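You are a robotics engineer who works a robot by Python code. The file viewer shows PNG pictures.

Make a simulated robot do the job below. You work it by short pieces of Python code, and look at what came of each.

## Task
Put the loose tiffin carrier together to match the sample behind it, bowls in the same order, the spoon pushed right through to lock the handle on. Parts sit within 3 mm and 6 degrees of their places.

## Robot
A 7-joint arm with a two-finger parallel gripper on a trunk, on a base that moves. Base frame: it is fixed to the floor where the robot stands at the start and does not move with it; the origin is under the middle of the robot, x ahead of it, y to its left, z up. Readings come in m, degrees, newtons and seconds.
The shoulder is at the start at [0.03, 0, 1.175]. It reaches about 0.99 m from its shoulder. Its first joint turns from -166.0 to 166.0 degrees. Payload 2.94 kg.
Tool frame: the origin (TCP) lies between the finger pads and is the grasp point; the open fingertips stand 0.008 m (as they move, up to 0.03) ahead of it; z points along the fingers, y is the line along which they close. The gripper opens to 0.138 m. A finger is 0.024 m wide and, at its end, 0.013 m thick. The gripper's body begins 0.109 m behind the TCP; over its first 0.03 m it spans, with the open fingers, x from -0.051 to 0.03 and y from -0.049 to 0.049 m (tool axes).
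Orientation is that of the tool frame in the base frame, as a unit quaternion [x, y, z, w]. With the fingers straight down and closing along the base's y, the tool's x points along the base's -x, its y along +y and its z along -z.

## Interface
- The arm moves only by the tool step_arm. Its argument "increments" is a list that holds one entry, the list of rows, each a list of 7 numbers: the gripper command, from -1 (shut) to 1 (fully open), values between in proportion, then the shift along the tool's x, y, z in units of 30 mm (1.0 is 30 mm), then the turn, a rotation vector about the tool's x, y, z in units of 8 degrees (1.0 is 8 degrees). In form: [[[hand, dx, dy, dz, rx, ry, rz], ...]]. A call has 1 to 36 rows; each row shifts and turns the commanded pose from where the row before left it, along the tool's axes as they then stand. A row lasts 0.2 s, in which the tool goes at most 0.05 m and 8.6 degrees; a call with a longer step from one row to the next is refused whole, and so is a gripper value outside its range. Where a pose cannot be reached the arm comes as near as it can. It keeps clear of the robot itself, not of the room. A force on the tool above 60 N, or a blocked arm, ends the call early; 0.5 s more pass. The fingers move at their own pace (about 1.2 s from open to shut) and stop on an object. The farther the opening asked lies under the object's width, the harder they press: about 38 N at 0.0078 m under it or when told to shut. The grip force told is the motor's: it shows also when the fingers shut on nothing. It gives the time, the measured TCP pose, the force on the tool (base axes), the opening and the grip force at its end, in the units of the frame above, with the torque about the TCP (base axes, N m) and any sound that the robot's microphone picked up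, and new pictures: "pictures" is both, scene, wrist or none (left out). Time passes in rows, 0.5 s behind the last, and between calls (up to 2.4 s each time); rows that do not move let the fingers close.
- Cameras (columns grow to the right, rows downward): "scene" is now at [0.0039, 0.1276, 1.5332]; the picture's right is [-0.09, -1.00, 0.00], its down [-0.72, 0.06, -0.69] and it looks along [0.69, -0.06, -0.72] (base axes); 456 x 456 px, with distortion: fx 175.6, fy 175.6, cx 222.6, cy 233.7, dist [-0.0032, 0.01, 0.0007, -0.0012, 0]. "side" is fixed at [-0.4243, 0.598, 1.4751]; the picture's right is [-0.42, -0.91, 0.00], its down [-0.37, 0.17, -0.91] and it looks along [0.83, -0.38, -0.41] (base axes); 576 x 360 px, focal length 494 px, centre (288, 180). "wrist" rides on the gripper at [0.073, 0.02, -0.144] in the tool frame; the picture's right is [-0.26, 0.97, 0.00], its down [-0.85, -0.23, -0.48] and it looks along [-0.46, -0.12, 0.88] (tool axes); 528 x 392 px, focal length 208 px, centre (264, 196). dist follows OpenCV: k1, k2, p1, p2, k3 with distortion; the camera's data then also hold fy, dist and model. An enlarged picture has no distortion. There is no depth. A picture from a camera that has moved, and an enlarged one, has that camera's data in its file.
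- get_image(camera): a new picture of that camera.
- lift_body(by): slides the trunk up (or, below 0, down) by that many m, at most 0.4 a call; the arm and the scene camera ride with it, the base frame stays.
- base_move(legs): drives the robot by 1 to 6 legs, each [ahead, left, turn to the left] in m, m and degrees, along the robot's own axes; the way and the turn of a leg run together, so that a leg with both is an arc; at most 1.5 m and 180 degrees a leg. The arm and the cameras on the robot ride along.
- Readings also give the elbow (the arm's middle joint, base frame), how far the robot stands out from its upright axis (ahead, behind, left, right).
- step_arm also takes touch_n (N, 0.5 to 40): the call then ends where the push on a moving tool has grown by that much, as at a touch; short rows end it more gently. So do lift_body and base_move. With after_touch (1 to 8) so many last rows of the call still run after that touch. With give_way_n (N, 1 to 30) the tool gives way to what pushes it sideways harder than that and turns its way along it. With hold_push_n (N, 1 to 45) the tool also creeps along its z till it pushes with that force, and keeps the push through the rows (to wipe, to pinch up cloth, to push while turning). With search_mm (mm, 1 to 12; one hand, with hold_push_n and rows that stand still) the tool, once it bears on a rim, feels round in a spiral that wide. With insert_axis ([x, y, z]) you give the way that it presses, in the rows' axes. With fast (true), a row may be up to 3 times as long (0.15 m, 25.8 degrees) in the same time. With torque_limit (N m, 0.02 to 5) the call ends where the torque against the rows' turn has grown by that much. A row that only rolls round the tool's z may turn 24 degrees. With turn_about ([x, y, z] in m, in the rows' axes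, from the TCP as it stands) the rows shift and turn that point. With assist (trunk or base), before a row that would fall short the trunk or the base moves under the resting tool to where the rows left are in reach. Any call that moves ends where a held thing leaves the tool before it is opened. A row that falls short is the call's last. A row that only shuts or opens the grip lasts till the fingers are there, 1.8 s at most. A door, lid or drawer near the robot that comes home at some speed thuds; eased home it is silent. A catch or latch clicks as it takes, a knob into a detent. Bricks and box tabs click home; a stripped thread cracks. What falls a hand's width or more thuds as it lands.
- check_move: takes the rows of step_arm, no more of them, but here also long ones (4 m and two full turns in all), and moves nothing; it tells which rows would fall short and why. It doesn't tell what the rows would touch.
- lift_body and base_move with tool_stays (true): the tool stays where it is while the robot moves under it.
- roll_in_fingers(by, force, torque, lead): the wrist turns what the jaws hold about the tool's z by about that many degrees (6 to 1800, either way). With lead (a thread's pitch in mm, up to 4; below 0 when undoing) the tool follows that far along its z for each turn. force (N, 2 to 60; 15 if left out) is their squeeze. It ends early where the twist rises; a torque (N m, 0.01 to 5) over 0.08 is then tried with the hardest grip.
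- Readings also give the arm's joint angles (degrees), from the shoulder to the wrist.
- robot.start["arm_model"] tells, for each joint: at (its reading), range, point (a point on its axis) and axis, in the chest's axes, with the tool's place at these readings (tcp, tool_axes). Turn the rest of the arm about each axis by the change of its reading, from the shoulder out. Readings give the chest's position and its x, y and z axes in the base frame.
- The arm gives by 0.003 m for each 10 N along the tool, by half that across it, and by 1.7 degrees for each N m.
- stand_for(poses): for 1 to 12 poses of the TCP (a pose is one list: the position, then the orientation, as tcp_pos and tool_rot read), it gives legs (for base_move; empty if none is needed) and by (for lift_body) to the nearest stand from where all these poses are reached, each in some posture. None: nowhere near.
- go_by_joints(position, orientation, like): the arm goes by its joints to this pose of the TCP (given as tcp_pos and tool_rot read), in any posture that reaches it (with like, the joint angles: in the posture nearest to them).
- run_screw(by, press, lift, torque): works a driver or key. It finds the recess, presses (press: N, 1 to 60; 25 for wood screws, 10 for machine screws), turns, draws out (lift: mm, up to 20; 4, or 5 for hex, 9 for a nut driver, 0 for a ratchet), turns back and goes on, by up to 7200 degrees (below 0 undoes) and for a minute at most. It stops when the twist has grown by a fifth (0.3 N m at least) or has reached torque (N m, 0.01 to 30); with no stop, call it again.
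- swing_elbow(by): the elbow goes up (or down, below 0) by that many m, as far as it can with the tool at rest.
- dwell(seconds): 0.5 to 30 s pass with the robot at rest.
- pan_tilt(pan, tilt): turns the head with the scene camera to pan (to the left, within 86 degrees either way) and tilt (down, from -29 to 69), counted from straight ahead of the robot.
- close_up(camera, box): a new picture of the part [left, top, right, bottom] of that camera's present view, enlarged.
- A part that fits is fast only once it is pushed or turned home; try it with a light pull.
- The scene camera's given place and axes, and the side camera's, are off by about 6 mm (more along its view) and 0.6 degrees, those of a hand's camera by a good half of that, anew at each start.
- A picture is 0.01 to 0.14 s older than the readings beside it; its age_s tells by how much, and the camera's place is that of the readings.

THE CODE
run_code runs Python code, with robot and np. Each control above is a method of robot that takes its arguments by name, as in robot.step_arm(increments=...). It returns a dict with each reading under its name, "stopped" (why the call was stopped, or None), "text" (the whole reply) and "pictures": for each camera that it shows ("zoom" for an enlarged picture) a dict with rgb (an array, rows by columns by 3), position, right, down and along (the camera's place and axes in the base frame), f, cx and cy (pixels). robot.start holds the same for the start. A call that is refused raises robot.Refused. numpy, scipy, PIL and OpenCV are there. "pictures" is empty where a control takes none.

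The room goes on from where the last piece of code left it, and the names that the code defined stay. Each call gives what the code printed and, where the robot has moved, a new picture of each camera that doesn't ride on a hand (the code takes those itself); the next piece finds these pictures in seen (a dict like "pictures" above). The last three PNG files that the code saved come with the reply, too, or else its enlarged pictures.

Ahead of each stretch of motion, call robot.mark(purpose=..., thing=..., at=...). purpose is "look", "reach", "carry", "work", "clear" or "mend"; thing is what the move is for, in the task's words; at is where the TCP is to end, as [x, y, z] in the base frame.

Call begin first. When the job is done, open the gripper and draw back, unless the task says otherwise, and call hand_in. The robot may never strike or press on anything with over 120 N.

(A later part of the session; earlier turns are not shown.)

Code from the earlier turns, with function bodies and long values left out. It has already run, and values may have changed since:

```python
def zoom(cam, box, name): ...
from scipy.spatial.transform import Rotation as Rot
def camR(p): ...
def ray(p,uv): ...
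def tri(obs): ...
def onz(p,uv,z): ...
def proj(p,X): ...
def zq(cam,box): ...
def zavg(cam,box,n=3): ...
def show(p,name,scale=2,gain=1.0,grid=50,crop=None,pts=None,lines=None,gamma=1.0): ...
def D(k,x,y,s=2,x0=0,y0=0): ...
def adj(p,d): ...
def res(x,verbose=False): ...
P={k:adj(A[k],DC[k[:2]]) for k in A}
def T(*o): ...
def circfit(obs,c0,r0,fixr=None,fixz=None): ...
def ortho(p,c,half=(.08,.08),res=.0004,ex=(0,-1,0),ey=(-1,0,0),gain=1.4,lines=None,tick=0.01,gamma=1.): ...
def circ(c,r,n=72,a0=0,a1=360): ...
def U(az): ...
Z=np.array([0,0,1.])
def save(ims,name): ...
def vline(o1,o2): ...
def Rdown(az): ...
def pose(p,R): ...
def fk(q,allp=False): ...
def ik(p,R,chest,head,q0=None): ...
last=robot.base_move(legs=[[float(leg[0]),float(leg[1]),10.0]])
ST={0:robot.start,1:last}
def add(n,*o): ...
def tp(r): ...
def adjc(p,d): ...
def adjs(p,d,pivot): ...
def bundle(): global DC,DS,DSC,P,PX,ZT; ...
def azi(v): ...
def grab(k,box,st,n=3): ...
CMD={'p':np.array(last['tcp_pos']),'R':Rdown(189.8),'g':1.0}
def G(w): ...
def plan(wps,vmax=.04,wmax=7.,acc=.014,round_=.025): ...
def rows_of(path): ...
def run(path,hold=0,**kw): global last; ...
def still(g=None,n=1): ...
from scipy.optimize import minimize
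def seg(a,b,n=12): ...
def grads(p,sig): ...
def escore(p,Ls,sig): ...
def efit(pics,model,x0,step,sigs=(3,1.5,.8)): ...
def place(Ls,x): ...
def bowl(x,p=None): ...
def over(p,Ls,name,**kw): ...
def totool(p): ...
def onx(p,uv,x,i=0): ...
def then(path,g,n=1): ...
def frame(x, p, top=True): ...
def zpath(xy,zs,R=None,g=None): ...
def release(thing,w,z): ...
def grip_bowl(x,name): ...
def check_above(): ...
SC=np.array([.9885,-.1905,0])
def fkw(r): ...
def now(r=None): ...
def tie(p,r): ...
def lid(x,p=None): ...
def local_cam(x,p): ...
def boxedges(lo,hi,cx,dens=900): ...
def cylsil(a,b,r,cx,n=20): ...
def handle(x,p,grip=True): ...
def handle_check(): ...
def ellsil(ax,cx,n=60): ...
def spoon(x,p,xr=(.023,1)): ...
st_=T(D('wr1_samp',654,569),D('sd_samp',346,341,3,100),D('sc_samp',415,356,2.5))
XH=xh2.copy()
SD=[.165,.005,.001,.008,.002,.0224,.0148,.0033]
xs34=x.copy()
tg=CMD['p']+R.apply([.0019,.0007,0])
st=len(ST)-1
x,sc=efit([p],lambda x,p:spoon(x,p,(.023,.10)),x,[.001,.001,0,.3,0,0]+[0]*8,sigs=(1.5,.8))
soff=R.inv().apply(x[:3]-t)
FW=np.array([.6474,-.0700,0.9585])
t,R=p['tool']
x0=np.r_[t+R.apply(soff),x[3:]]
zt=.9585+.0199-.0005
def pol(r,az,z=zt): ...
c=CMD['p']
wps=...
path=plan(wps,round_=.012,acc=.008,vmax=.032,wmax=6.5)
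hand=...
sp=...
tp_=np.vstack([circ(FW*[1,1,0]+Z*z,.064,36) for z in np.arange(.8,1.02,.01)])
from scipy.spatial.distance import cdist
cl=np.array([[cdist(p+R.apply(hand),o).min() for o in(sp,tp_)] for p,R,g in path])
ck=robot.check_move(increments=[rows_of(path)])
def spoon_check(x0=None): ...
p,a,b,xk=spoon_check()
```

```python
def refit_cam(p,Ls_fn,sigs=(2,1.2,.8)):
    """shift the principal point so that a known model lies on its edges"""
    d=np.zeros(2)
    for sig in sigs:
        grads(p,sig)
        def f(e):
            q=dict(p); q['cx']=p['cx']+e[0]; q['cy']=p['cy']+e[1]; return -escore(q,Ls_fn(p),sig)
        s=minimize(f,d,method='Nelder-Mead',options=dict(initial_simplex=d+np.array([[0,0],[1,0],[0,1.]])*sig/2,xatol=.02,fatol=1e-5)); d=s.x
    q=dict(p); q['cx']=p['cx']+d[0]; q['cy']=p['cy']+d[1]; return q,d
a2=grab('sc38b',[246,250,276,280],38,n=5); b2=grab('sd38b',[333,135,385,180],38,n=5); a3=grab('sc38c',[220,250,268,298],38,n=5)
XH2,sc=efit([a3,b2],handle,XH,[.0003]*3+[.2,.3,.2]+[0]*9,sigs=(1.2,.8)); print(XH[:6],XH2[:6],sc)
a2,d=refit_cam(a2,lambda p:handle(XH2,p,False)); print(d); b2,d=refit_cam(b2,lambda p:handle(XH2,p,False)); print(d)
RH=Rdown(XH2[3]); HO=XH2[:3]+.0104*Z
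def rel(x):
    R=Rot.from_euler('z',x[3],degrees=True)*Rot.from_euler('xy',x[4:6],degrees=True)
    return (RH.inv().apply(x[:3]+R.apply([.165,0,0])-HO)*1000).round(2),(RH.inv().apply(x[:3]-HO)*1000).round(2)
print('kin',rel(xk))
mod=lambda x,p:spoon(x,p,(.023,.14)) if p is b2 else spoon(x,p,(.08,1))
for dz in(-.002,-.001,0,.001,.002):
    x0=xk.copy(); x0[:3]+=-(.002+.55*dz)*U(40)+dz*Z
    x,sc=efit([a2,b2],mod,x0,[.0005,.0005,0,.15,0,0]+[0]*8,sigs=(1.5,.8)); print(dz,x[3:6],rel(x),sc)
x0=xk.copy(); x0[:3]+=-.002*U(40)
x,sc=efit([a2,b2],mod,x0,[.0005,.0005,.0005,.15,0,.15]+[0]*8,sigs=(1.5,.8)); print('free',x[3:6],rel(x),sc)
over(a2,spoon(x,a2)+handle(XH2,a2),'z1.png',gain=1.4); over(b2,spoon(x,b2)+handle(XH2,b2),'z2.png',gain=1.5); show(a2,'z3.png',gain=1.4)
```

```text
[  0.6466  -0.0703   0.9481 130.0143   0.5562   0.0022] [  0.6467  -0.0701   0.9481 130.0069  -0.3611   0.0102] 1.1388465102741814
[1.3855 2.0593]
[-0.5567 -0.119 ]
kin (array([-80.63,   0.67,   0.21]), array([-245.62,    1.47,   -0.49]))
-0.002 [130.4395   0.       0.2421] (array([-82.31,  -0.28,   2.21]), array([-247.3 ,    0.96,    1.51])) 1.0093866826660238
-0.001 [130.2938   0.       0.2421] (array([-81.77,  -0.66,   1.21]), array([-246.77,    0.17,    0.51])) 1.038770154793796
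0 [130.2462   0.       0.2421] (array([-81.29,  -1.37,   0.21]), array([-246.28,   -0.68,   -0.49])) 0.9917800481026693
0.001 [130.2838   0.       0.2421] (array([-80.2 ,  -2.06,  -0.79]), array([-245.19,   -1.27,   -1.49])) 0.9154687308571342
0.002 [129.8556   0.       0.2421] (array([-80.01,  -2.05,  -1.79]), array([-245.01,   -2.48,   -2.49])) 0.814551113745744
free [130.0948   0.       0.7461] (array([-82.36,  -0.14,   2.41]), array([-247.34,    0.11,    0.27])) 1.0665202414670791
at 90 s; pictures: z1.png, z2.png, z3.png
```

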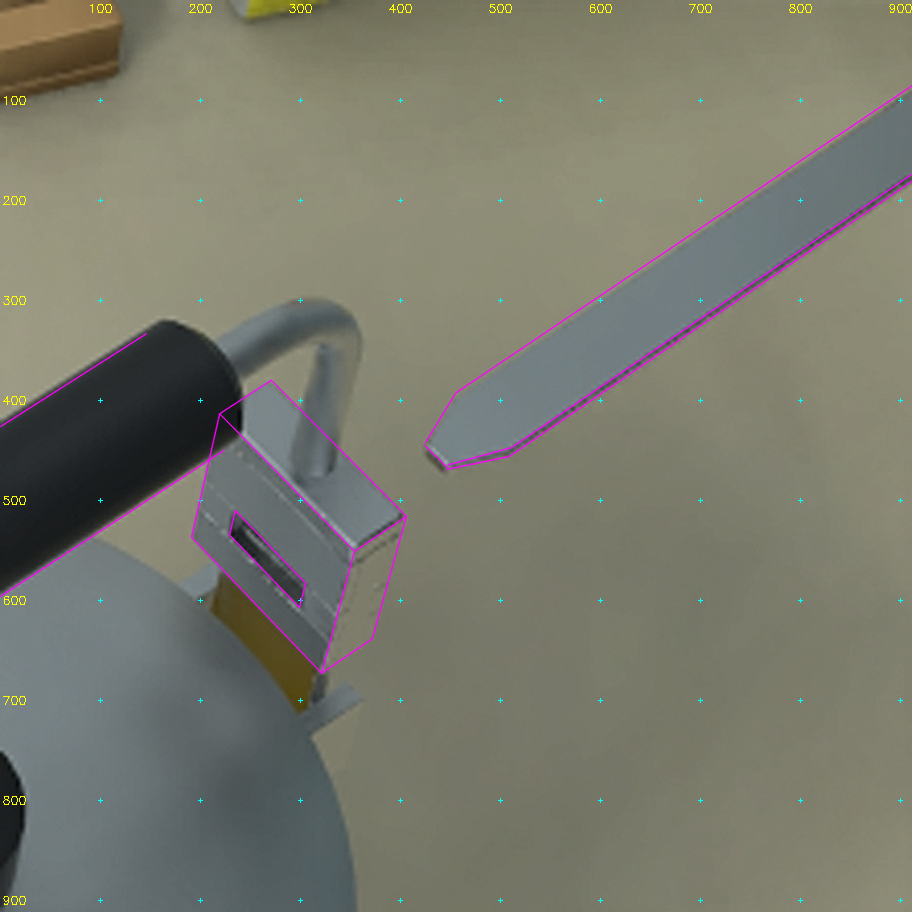

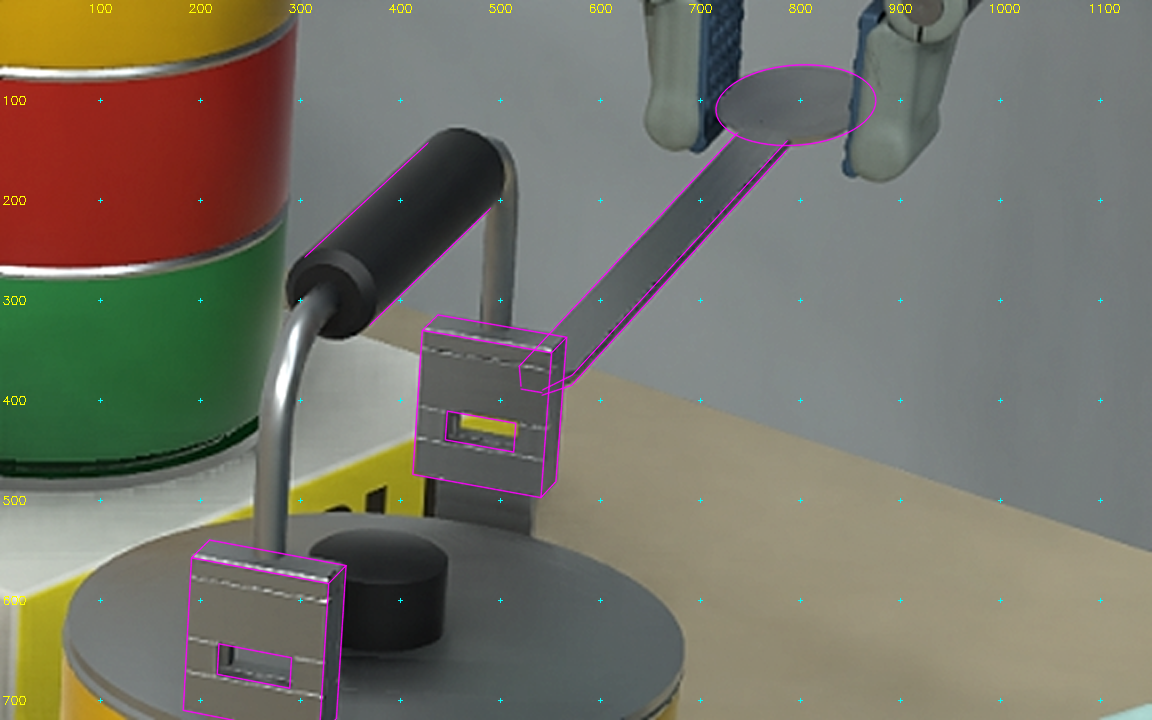

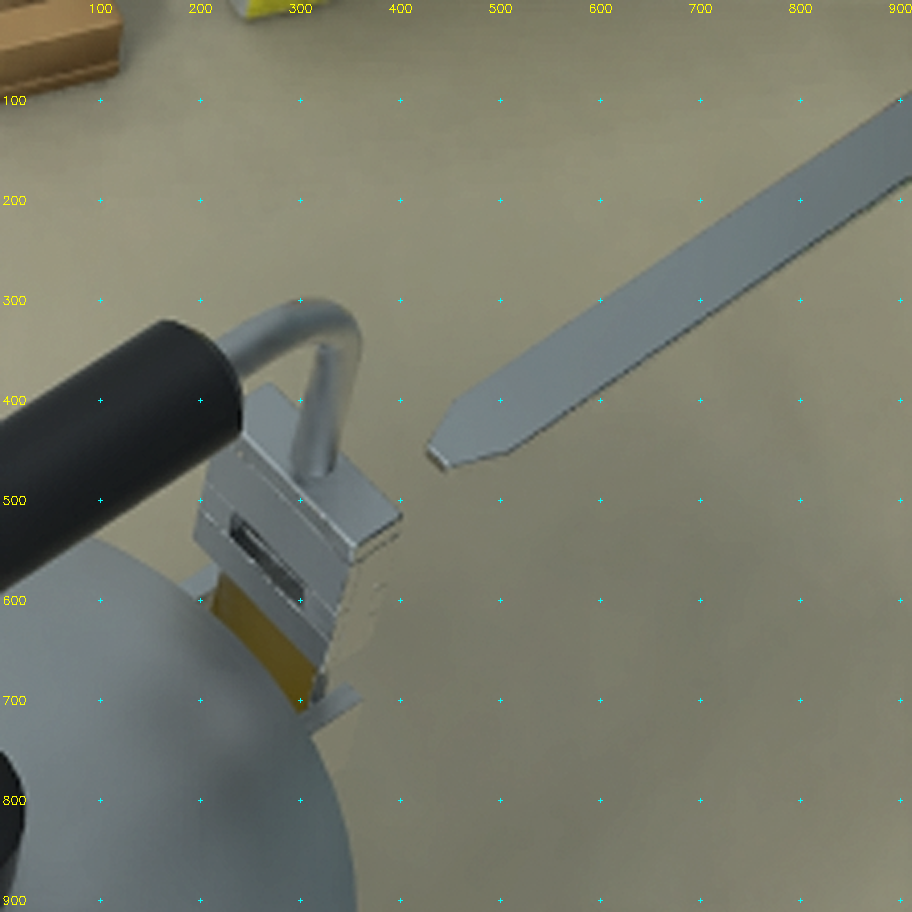

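```python
def corr(R,yaw,up):  # yaw about vertical, nose up about the tool's y
    return Rot.from_euler('z',yaw,degrees=True)*R*Rot.from_euler('y',up,degrees=True)
Rn=corr(CMD['R'],-.2,.25); print(Rn.apply([1,0,0]))
tg=CMD['p']+RH.apply([.0152,0,-.0004])
run(plan([(tg,Rn,None)],vmax=.004,acc=.003))
def spoon_meas(xr_sd=(.023,.125),xr_sc=(.06,.15)):
    st=len(ST)-1
    p=grab('wr%d'%st,[110,0,420,230],st); t,R=p['tool']
    xk=np.r_[t+R.apply(soff),azi(R.apply([1,0,0])),0,-np.degrees(R.apply([1,0,0])[2]),SD]
    print('kin',xk[3:6],rel(xk))
    a=grab('sc%d'%st,[240,244,284,288],st,n=5); b=grab('sd%d'%st,[333,135,385,180],st,n=5)
    a,d1=refit_cam(a,lambda p:handle(XH2,p,False)); b,d2=refit_cam(b,lambda p:handle(XH2,p,False)); print('shift px',d1,d2)
    mod=lambda x,p:spoon(x,p,xr_sd) if p is b else spoon(x,p,xr_sc)
    best=None
    for dz in(-.002,-.001,0,.001):
        x0=xk.copy(); x0[:3]+=-(.002+.6*dz)*U(40)+dz*Z
        x,sc=efit([a,b],mod,x0,[.0005,.0005,0,.15,0,0]+[0]*8,sigs=(1.5,.8)); print(dz,x[3:6],rel(x),round(sc,3))
        if best is None or sc>best[1]: best=(x,sc)
    return p,a,b,xk,best[0]
SD[1]=.0048
p,a,b,xk,x=spoon_meas()
over(a,spoon(x,a)+handle(XH2,a),'z1.png',gain=1.4); over(b,spoon(x,b),'z2.png',gain=1.5); show(grab('sd39z',[345,155,365,168],39,n=5),'z3.png',gain=1.6)
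```

```text
[-0.6414  0.7672  0.0044]
st 39 rows 5 t 91.7 tcp [ 0.7958 -0.2462  0.9791] err mm [0.9 0.1 0.8] deg [ 0.12 -0.31  0.04] F [-0.2, -1.0, -0.9] M [-0.01, -0.01, 0.01] w 0.0281 36.9 q [-3.0, 30.1, -32.0, 110.2, 22.1, 45.8, 18.8] trunk [-0.396, 0.058]
  > joints allow a turn about the tool's z of: [180.0, -260.0]
kin [129.8788   0.      -0.1328] (array([-66.36,   1.73,  -0.74]), array([-231.36,    1.36,   -0.36]))
shift px [0.8457 1.5679] [-0.5572 -0.1208]
-0.002 [130.0636   0.      -0.1328] (array([-71.57,   1.27,   1.26]), array([-236.57,    1.44,    1.64])) 1.175
-0.001 [129.9479   0.      -0.1328] (array([-66.48,   0.91,   0.26]), array([-231.48,    0.74,    0.64])) 1.142
0 [129.7316   0.      -0.1328] (array([-65.87,   0.64,  -0.74]), array([-230.87,   -0.15,   -0.36])) 1.121
0.001 [129.8337   0.      -0.1328] (array([-62.89,  -0.34,  -1.74]), array([-227.88,   -0.84,   -1.36])) 1.057
at 92 s; pictures: scene, side, z1.png, z2.png, z3.png
```

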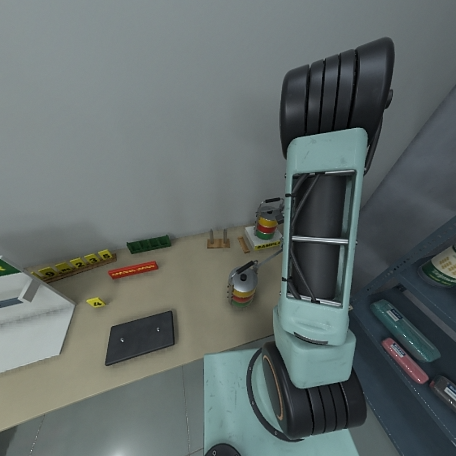

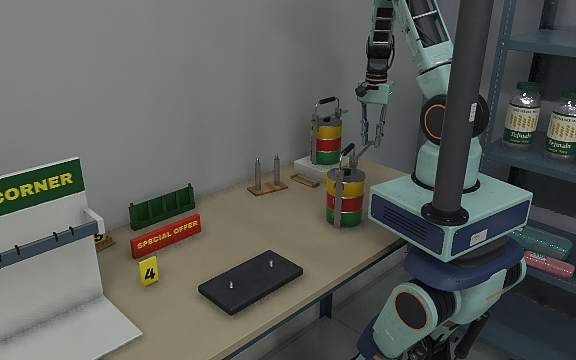

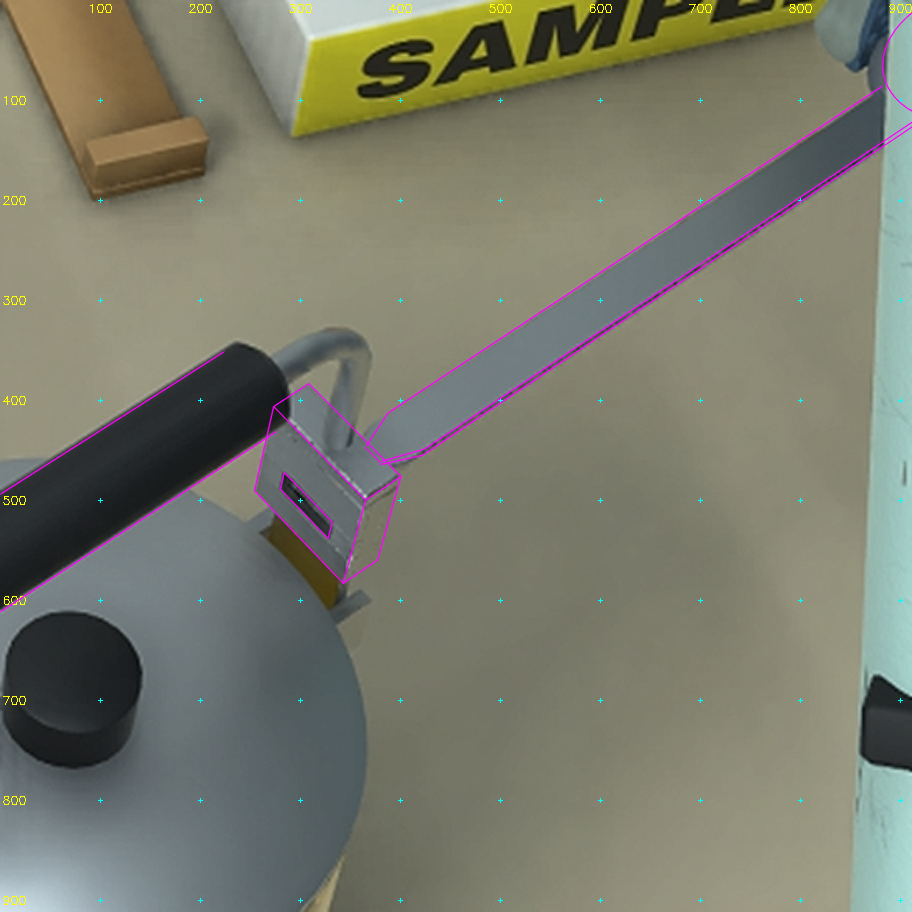

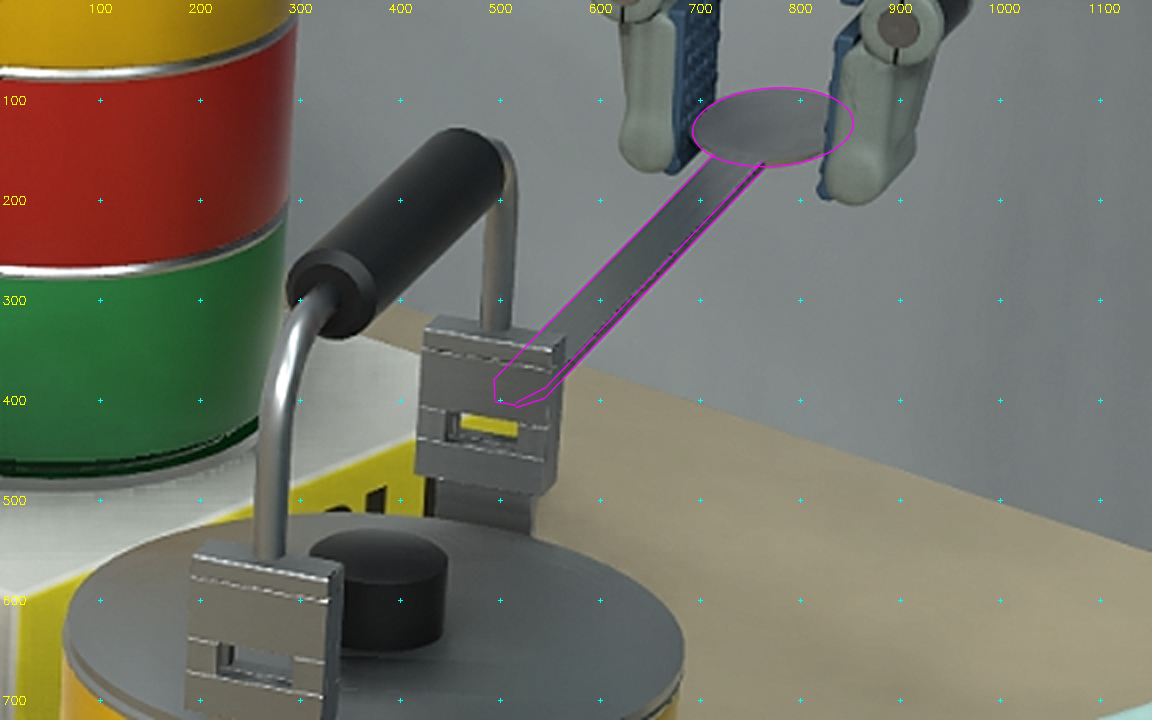

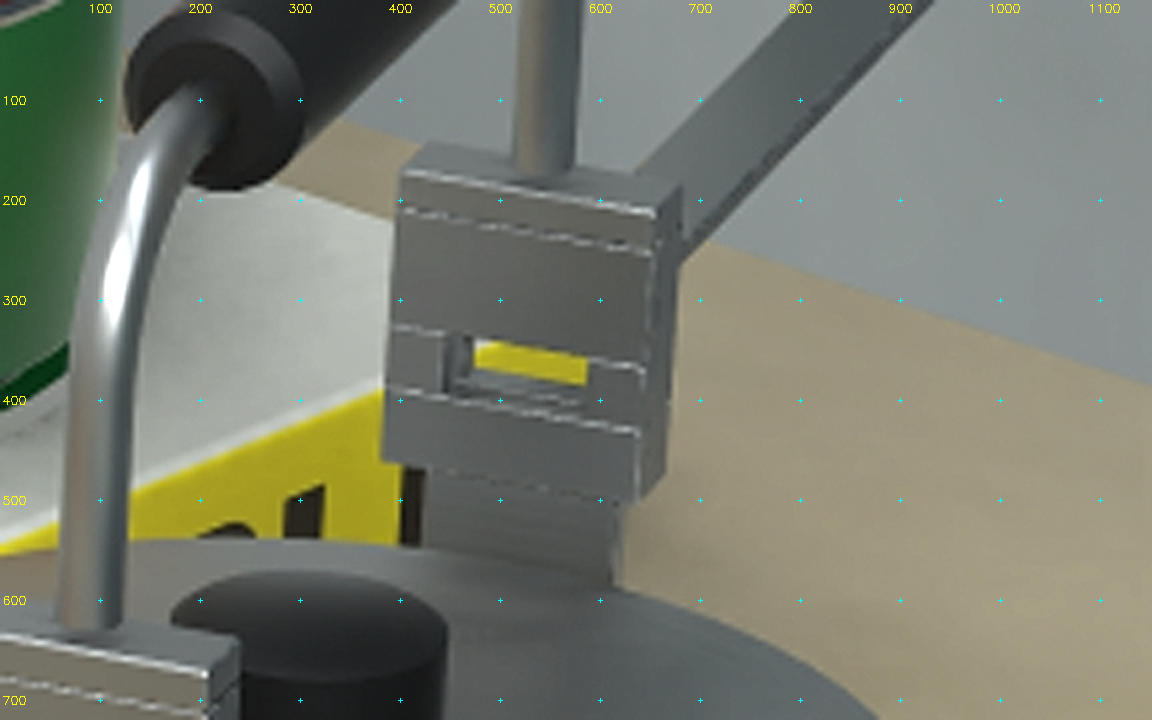

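```python
def push(delta,steps,R=None,touch=1.5,lat_rows=2):
    p0=CMD['p'].copy(); e0=now()[0]-p0; R0=CMD['R']; R=R0 if R is None else R
    s=np.cumsum(steps); s=s/s[-1]*delta[0]; path=[]
    for i,si in enumerate(s):
        k=min(1,(i+1)/lat_rows); path.append((p0+RH.apply([si,delta[1]*k,delta[2]*k]),Rot.from_rotvec((R*R0.inv()).as_rotvec()*k)*R0,CMD['g']))
    run(path,touch_n=touch)
    if last['stopped']:
        prog=RH.inv().apply(now()[0]-e0-p0)[0]; k=min(1,max(0,prog/s[lat_rows-1]))
        CMD['p']=p0+RH.apply([prog,delta[1]*k,delta[2]*k]); CMD['R']=Rot.from_rotvec((R*R0.inv()).as_rotvec()*k)*R0; print('progress',prog)
push([.030,-.0005,0],[1.5,2,2,2,2,2,2,2.5,3,3.5,4,3.5])
p,a,b,xk,x=spoon_meas((.023,1),(.04,1))
over(a,spoon(x,a),'z1.png',gain=1.4); over(b,spoon(x,b),'z2.png',gain=1.5); show(grab('sd40z',[340,157,364,172],len(ST)-1,n=5),'z3.png',gain=1.6)
```

```text
st 40 rows 12 t 94.6 tcp [ 0.7732 -0.2224  0.9789] err mm [-2.1  1.2  0.6] deg [ 0.12 -0.31  0.04] F [-0.4, -0.3, -0.2] M [-0.01, -0.01, 0.02] w 0.0281 36.2 q [-6.5, 27.0, -32.3, 115.3, 21.1, 43.4, 21.3] trunk [-0.396, 0.058]
  > joints allow a turn about the tool's z of: [180.0, -260.0]
kin [129.9383   0.      -0.1422] (array([-34.82,   0.53,  -0.32]), array([-199.82,    0.33,    0.09]))
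shift px [1.    1.858] [-0.4518 -0.1364]
-0.002 [130.1606   0.      -0.1422] (array([-38.79,  -0.24,   1.68]), array([-203.78,    0.21,    2.09])) 0.948
-0.001 [129.7433   0.      -0.1422] (array([-36.5 ,  -0.19,   0.68]), array([-201.49,   -0.95,    1.09])) 0.955
0 [129.6233   0.      -0.1422] (array([-35.41,  -0.59,  -0.32]), array([-200.41,   -1.69,    0.09])) 0.915
0.001 [129.7271   0.      -0.1422] (array([-35.11,  -1.44,  -1.32]), array([-200.11,   -2.24,   -0.91])) 0.828
at 95 s; pictures: scene, side, z1.png, z2.png, z3.png
```

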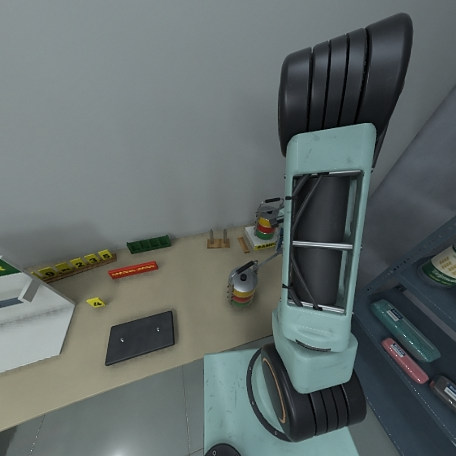

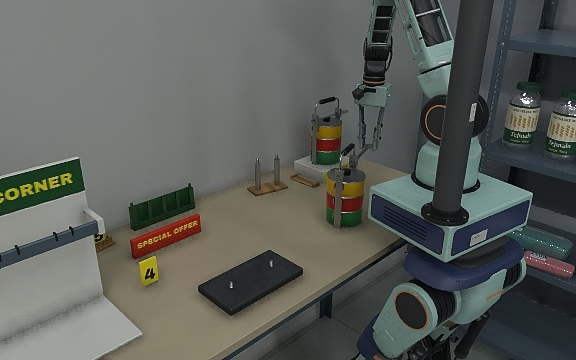

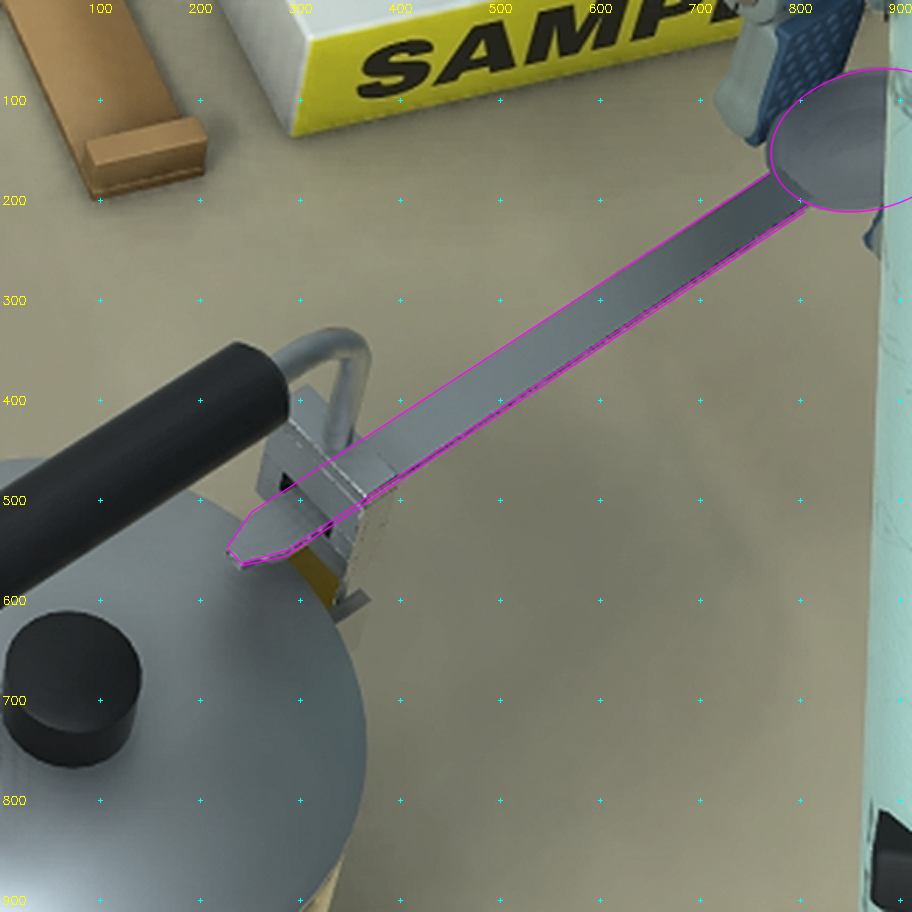

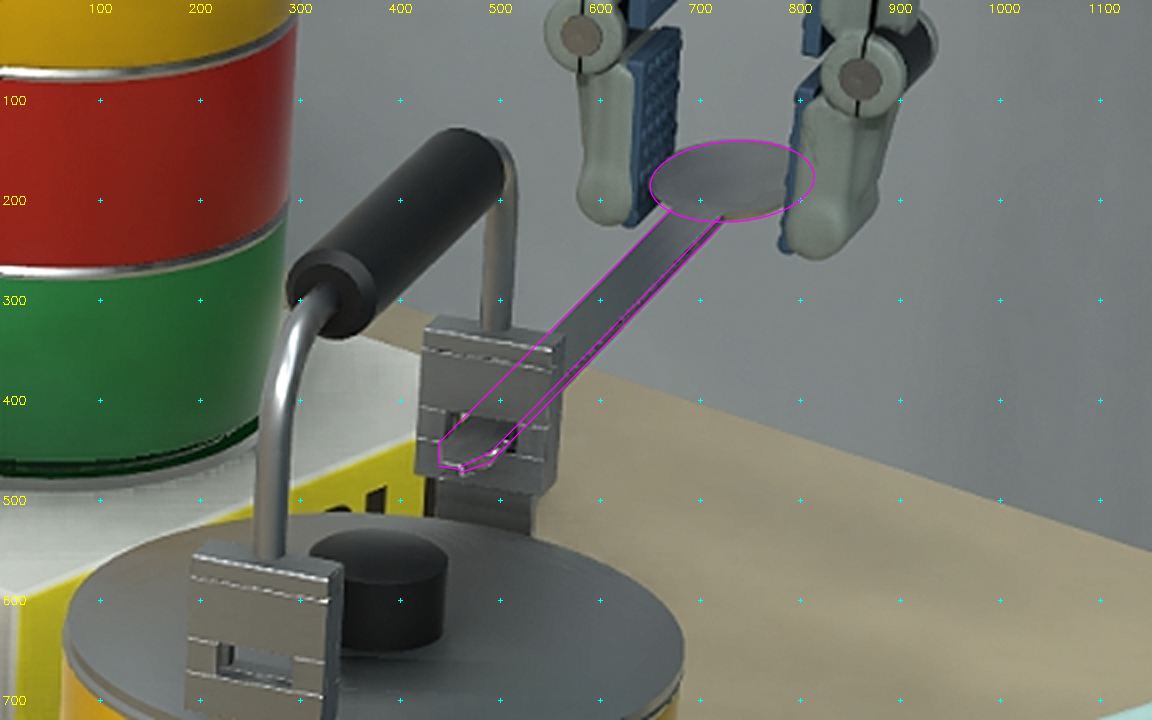

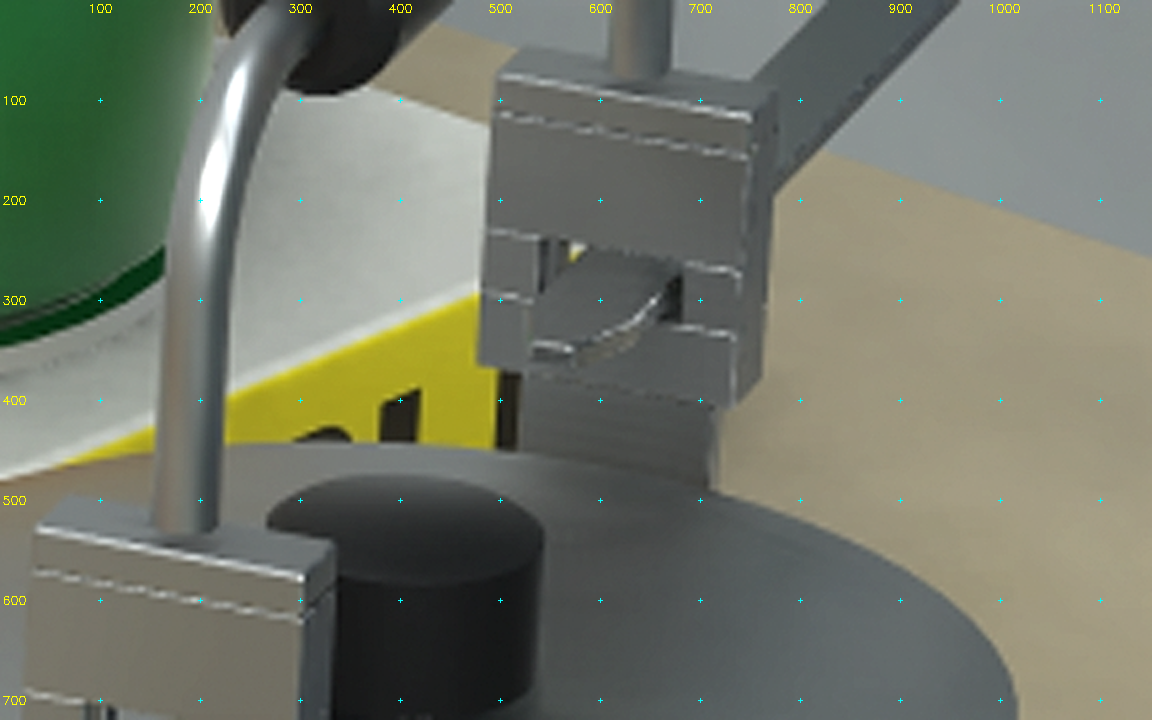

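```python
bz,_=refit_cam(P['sd40z'],lambda p:handle(XH2,p,False),sigs=(3,2,1.2))
X,e=tri([(bz,(548/2,354/2)),(a,(235/2,560/2))]); tipr=RH.inv().apply(X-HO); print(tipr*1000,e)
dz=-float(np.clip((tipr[2]+.0007)/2,-.0008,.0008)); dy=-float(np.clip((tipr[1]-.0003)/2,-.0006,.0006)); print(dy,dz)
push([.081,dy,dz],[3]+[5]*15+[3])
p,a,b,xk,x=spoon_meas((.023,1),(.04,1))
st=len(ST)-1
az_=grab('sc%dz'%st,[222,258,266,302],st,n=5); bz=grab('sd%dz'%st,[331,158,363,180],st,n=5)
show(az_,'z1.png',gain=1.4); over(b,spoon(x,b),'z2.png',gain=1.5); show(bz,'z3.png',gain=1.6)
```

```text
[-36.0304  -0.565    0.7035] [0.2, 0.2]
0.00043250707769286825 -0.0007017582830478428
st 41 rows 17 t 98.5 tcp [ 0.725  -0.1611  0.9801] err mm [1.5 0.2 1.1] deg [ 0.12 -0.31  0.04] F [-1.4, -1.5, -0.2] M [-0.03, 0.0, 0.05] w 0.0281 36.8 q [-17.0, 19.5, -33.1, 126.3, 17.5, 38.4, 31.4] trunk [-0.396, 0.058]
  > joints allow a turn about the tool's z of: [180.0, -280.0]
kin [129.95     0.      -0.1367] (array([44.5 ,  2.44, -1.38]), array([-120.5 ,    2.27,   -0.99]))
shift px [0.2103 0.923 ] [-0.8845  0.0005]
-0.002 [130.1007   0.      -0.1367] (array([40.2 ,  1.06,  0.62]), array([-124.8 ,    1.33,    1.01])) 0.776
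-0.001 [130.0465   0.      -0.1367] (array([42.6 ,  0.41, -0.38]), array([-122.4 ,    0.52,    0.01])) 0.784
0 [129.9316   0.      -0.1367] (array([45.17,  0.06, -1.38]), array([-119.83,   -0.16,   -0.99])) 0.758
0.001 [129.7943   0.      -0.1367] (array([46.1 , -0.2 , -2.38]), array([-118.9 ,   -0.81,   -1.99])) 0.706
at 99 s; pictures: scene, side, z1.png, z2.png, z3.png
```

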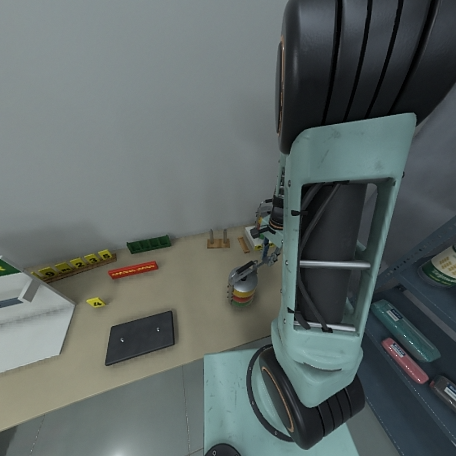

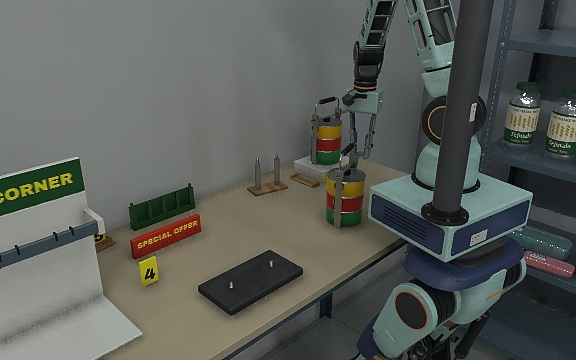

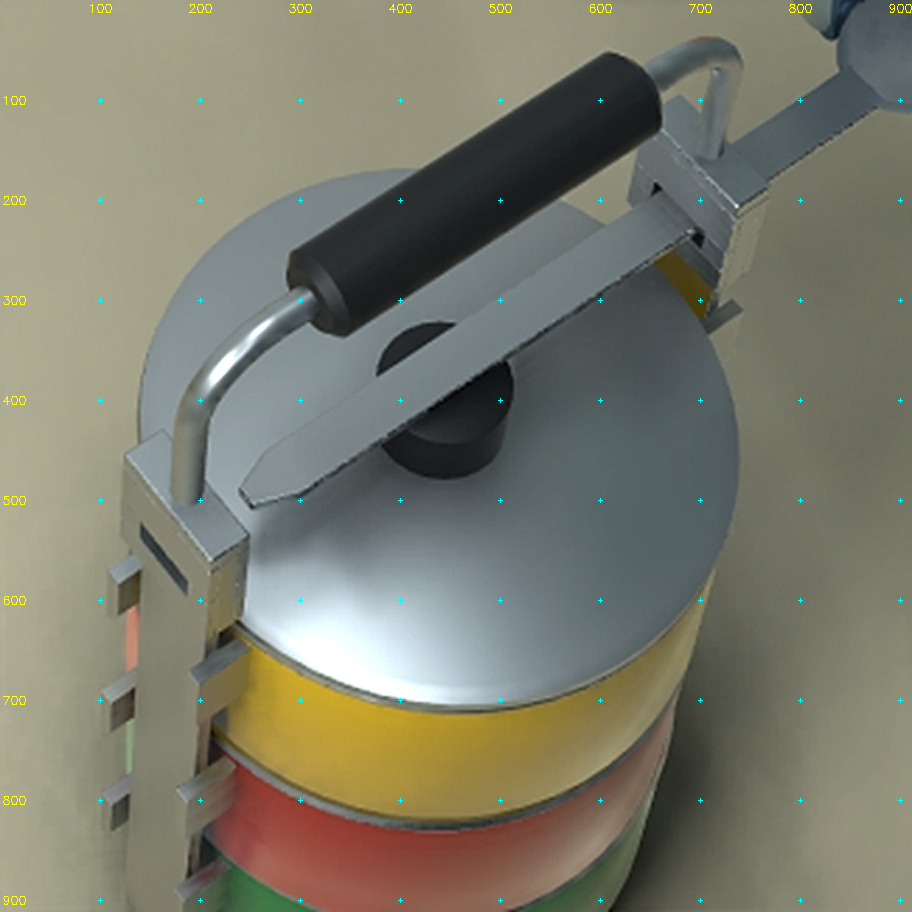

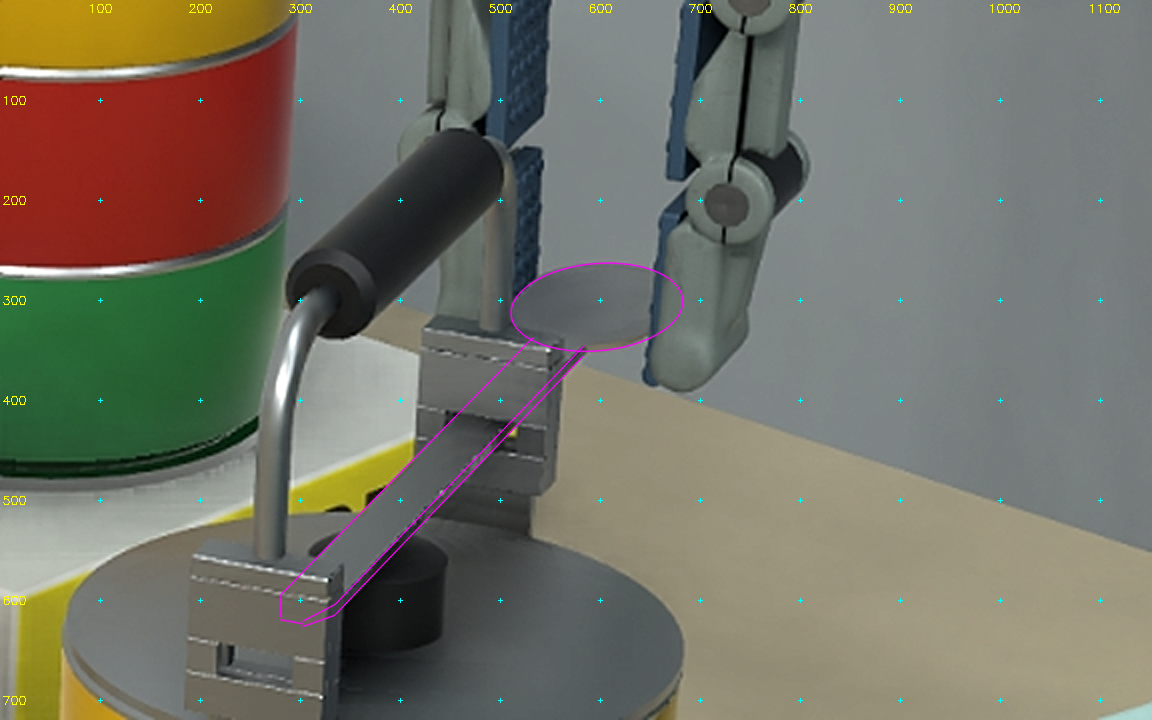

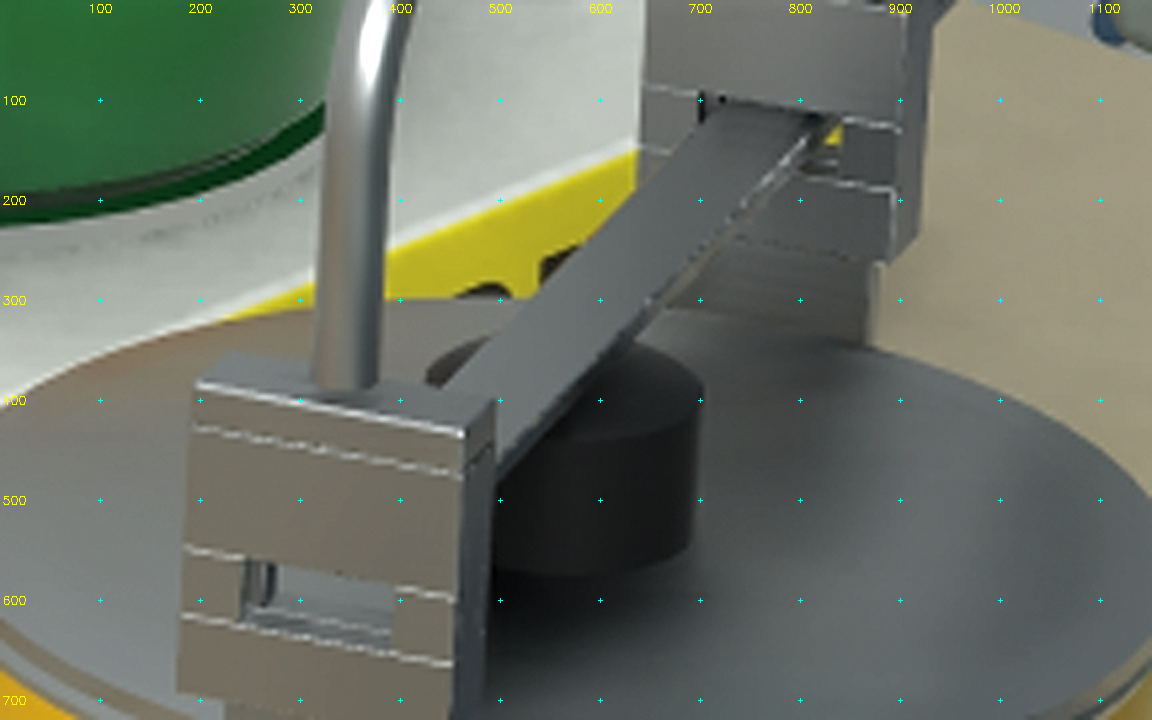

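```python
robot.mark(purpose='work',thing='spoon',at=[float(v) for v in CMD['p']+RH.apply([.0325,0,0])])
push([.0325,-.0006,.0002],[2.5,3,3,2,2,2,2,2,2.5,3,3,3,2.5])
st=len(ST)-1
def final_meas(st):
    a=grab('sc%dz'%st,[219,254,269,304],st,n=5); b=grab('sd%dz'%st,[328,152,370,182],st,n=5)
    XH3,sc=efit([a,b],handle,XH2,[.0003]*3+[.2,.3,.2]+[0]*9,sigs=(1.2,.8)); print('handle',XH3[:6],sc)
    a,d=refit_cam(a,lambda p:handle(XH2,p,False)); b,d2=refit_cam(b,lambda p:handle(XH2,p,False)); print(d,d2)
    show(a,'z1.png',gain=1.4); show(b,'z2.png',gain=1.6)
    sc0=st_[0]-.0758*U(110)
    save([[ortho(P['wr1_samp'],sc0-.015*U(110),half=(.11,.03),res=.0002,ex=U(-70),ey=U(200),gain=1.4)],[ortho(P['sc_samp'],sc0-.015*U(110),half=(.11,.03),res=.0002,ex=U(-70),ey=U(200),gain=1.4)],[ortho(a,HO-.015*U(130),half=(.11,.03),res=.0002,ex=U(-50),ey=U(220),gain=1.4)]],'z3.png')
    return a,b
a,b=final_meas(st)
t,R=now(); print(rel(np.r_[t+R.apply(soff),azi(R.apply([1,0,0])),0,-np.degrees(R.apply([1,0,0])[2]),SD]))
```

```text
STOPPED stopped in row 13: the force on the tool changed by as much as was asked; the commanded pose now lies on the row's line, as far along as the tool got
st 42 rows 13 t 101.6 tcp [ 0.7062 -0.1408  0.9799] err mm [ 4.  -4.   1.1] deg [ 0.02 -0.26 -0.11] F [-0.5, -0.1, -0.6] M [-0.03, -0.02, -0.02] w 0.0281 36.7 q [-23.1, 17.3, -35.8, 129.7, 17.1, 37.2, 34.7] trunk [-0.396, 0.057]
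  > joints allow a turn about the tool's z of: [180.0, -280.0]
  > stopped in row 13: the force on the tool changed by as much as was asked; the commanded pose now lies on the row's line, as far along as the tool got
progress 0.027196611387019044
handle [  0.6469  -0.0699   0.9481 130.0401  -0.4228  -0.0109] 0.9256599795329205
[0.0365 1.0197] [-1.3709 -0.0642]
(array([71.68,  1.85, -1.97]), array([-93.32,   1.39,  -1.75]))
at 102 s; pictures: scene, side, z1.png, z2.png, z3.png
```

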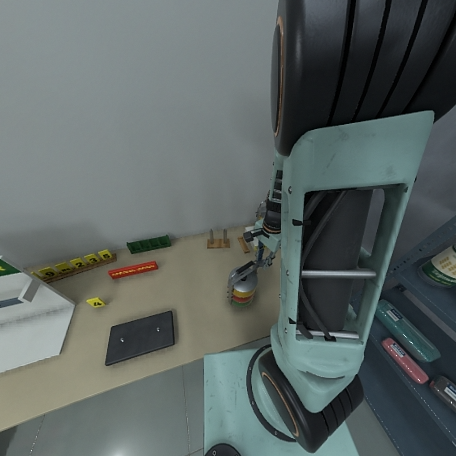

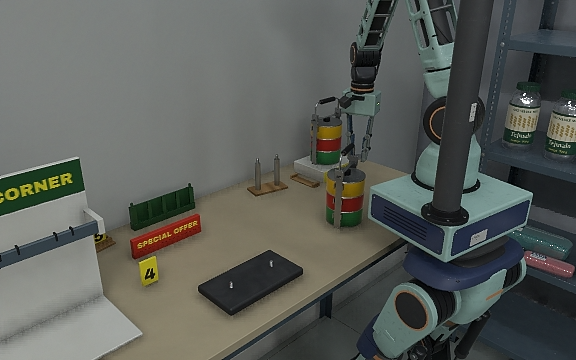

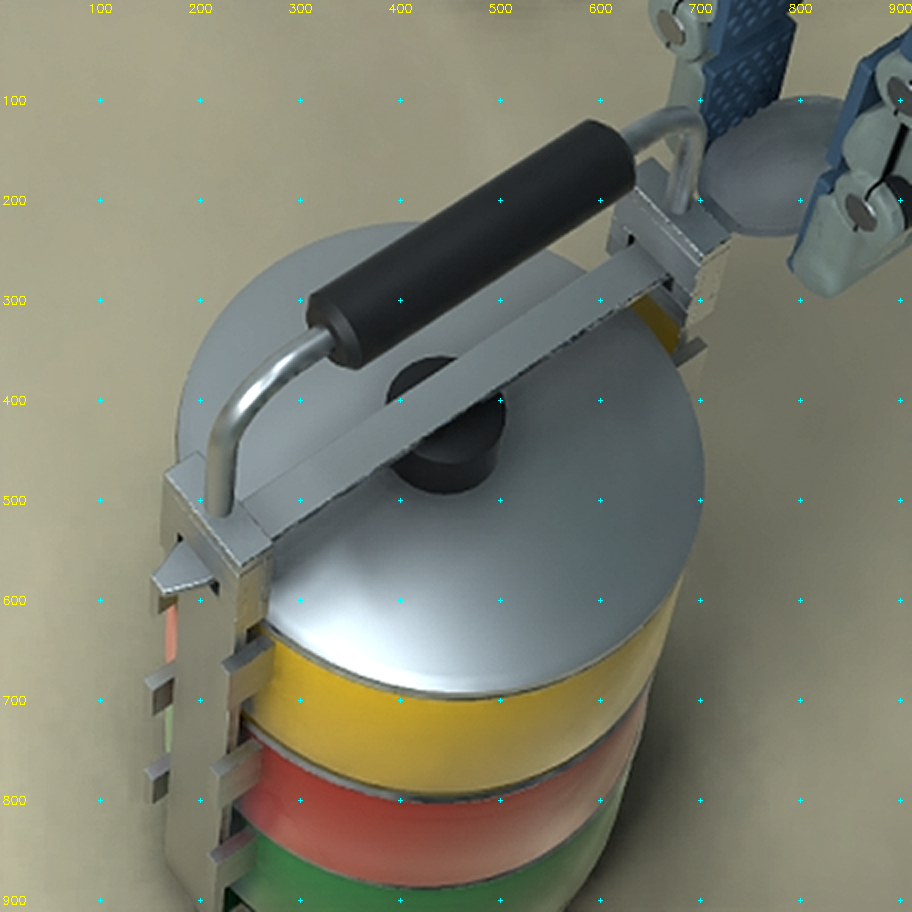

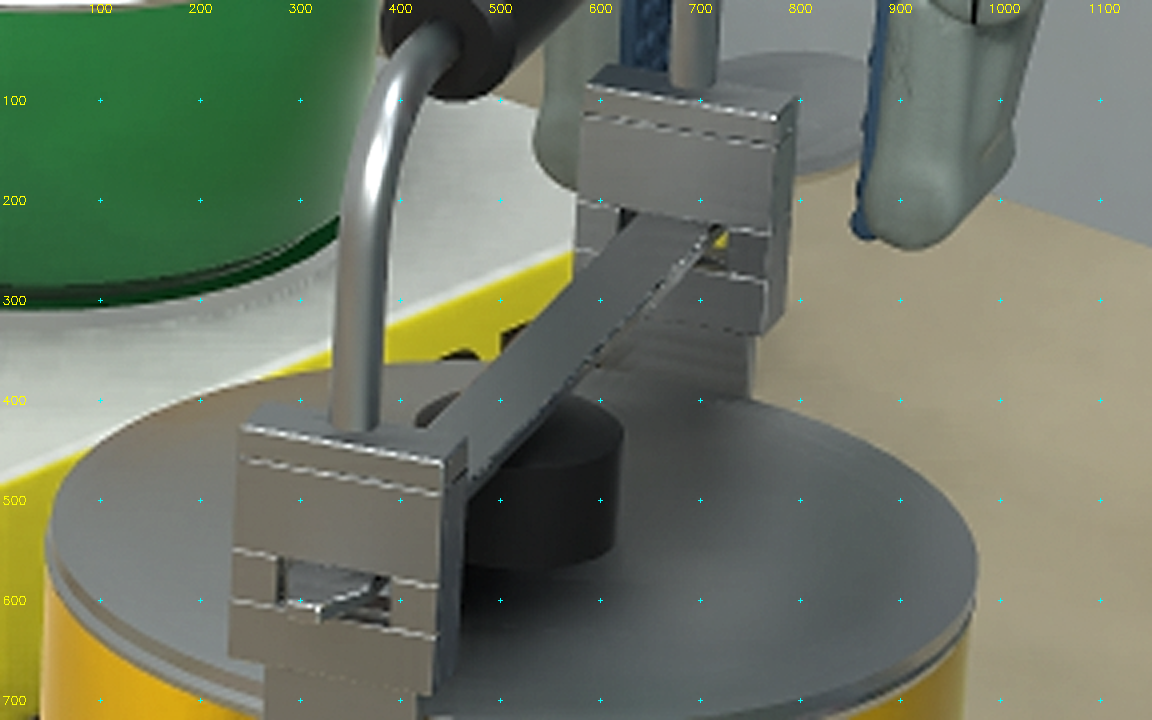

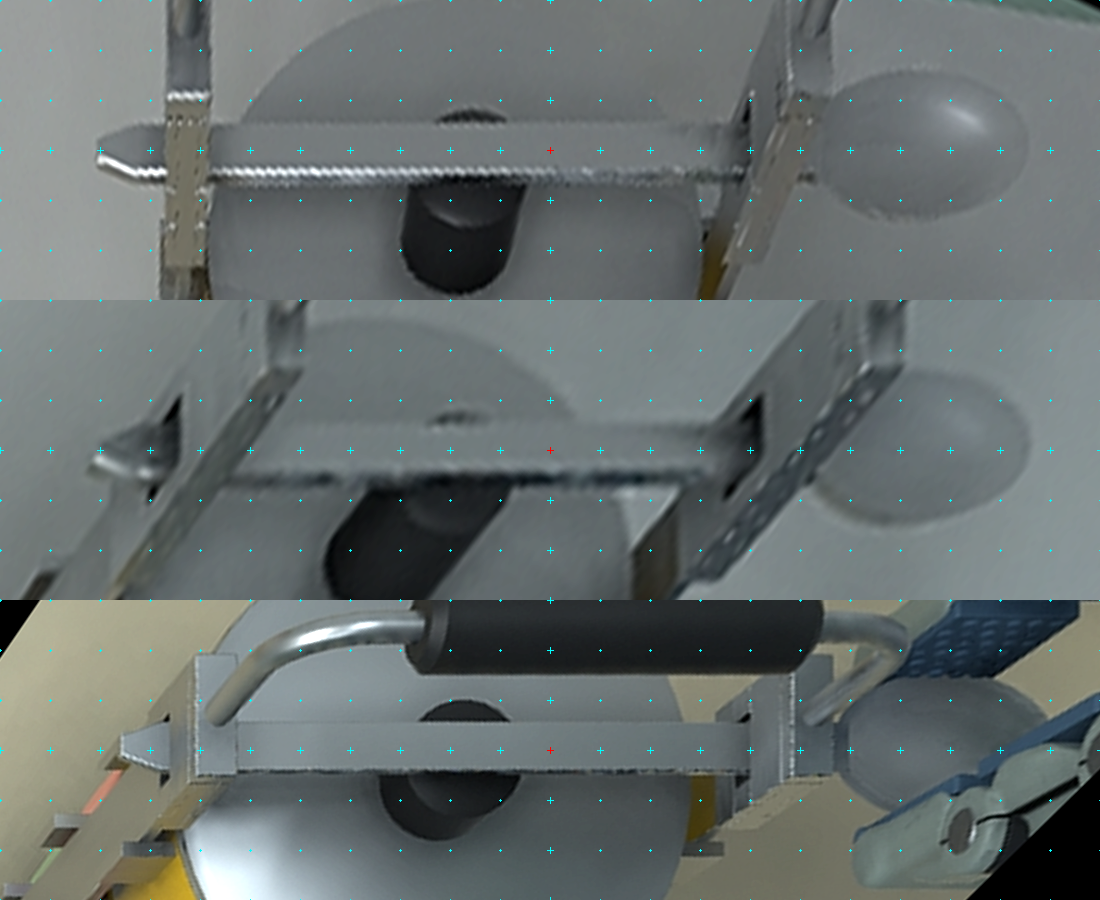

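```python
push([.0055,-.0005,.0009],[1,1.5,1.5,1.5],touch=2.0)
st=len(ST)-1
a,b=final_meas(st)
t,R=now(); print(rel(np.r_[t+R.apply(soff),azi(R.apply([1,0,0])),0,-np.degrees(R.apply([1,0,0])[2]),SD]))
```

```text
st 43 rows 4 t 102.7 tcp [ 0.7018 -0.1376  0.9784] err mm [ 0.1 -0.7  0.5] deg [ 0.17 -0.2  -0.06] F [0.6, 0.7, -0.9] M [-0.03, -0.04, 0.01] w 0.0281 36.5 q [-23.6, 17.1, -35.7, 130.5, 17.1, 36.7, 35.3] trunk [-0.396, 0.057]
  > joints allow a turn about the tool's z of: [180.0, -280.0]
handle [  0.6469  -0.0699   0.9481 130.0751  -0.4157   0.0105] 0.9150480198995765
[-0.191   1.3601] [-1.3892 -0.185 ]
(array([77.11,  0.46, -0.26]), array([-87.89,  -0.14,   0.35]))
at 103 s; pictures: scene, side, z1.png, z2.png, z3.png
```

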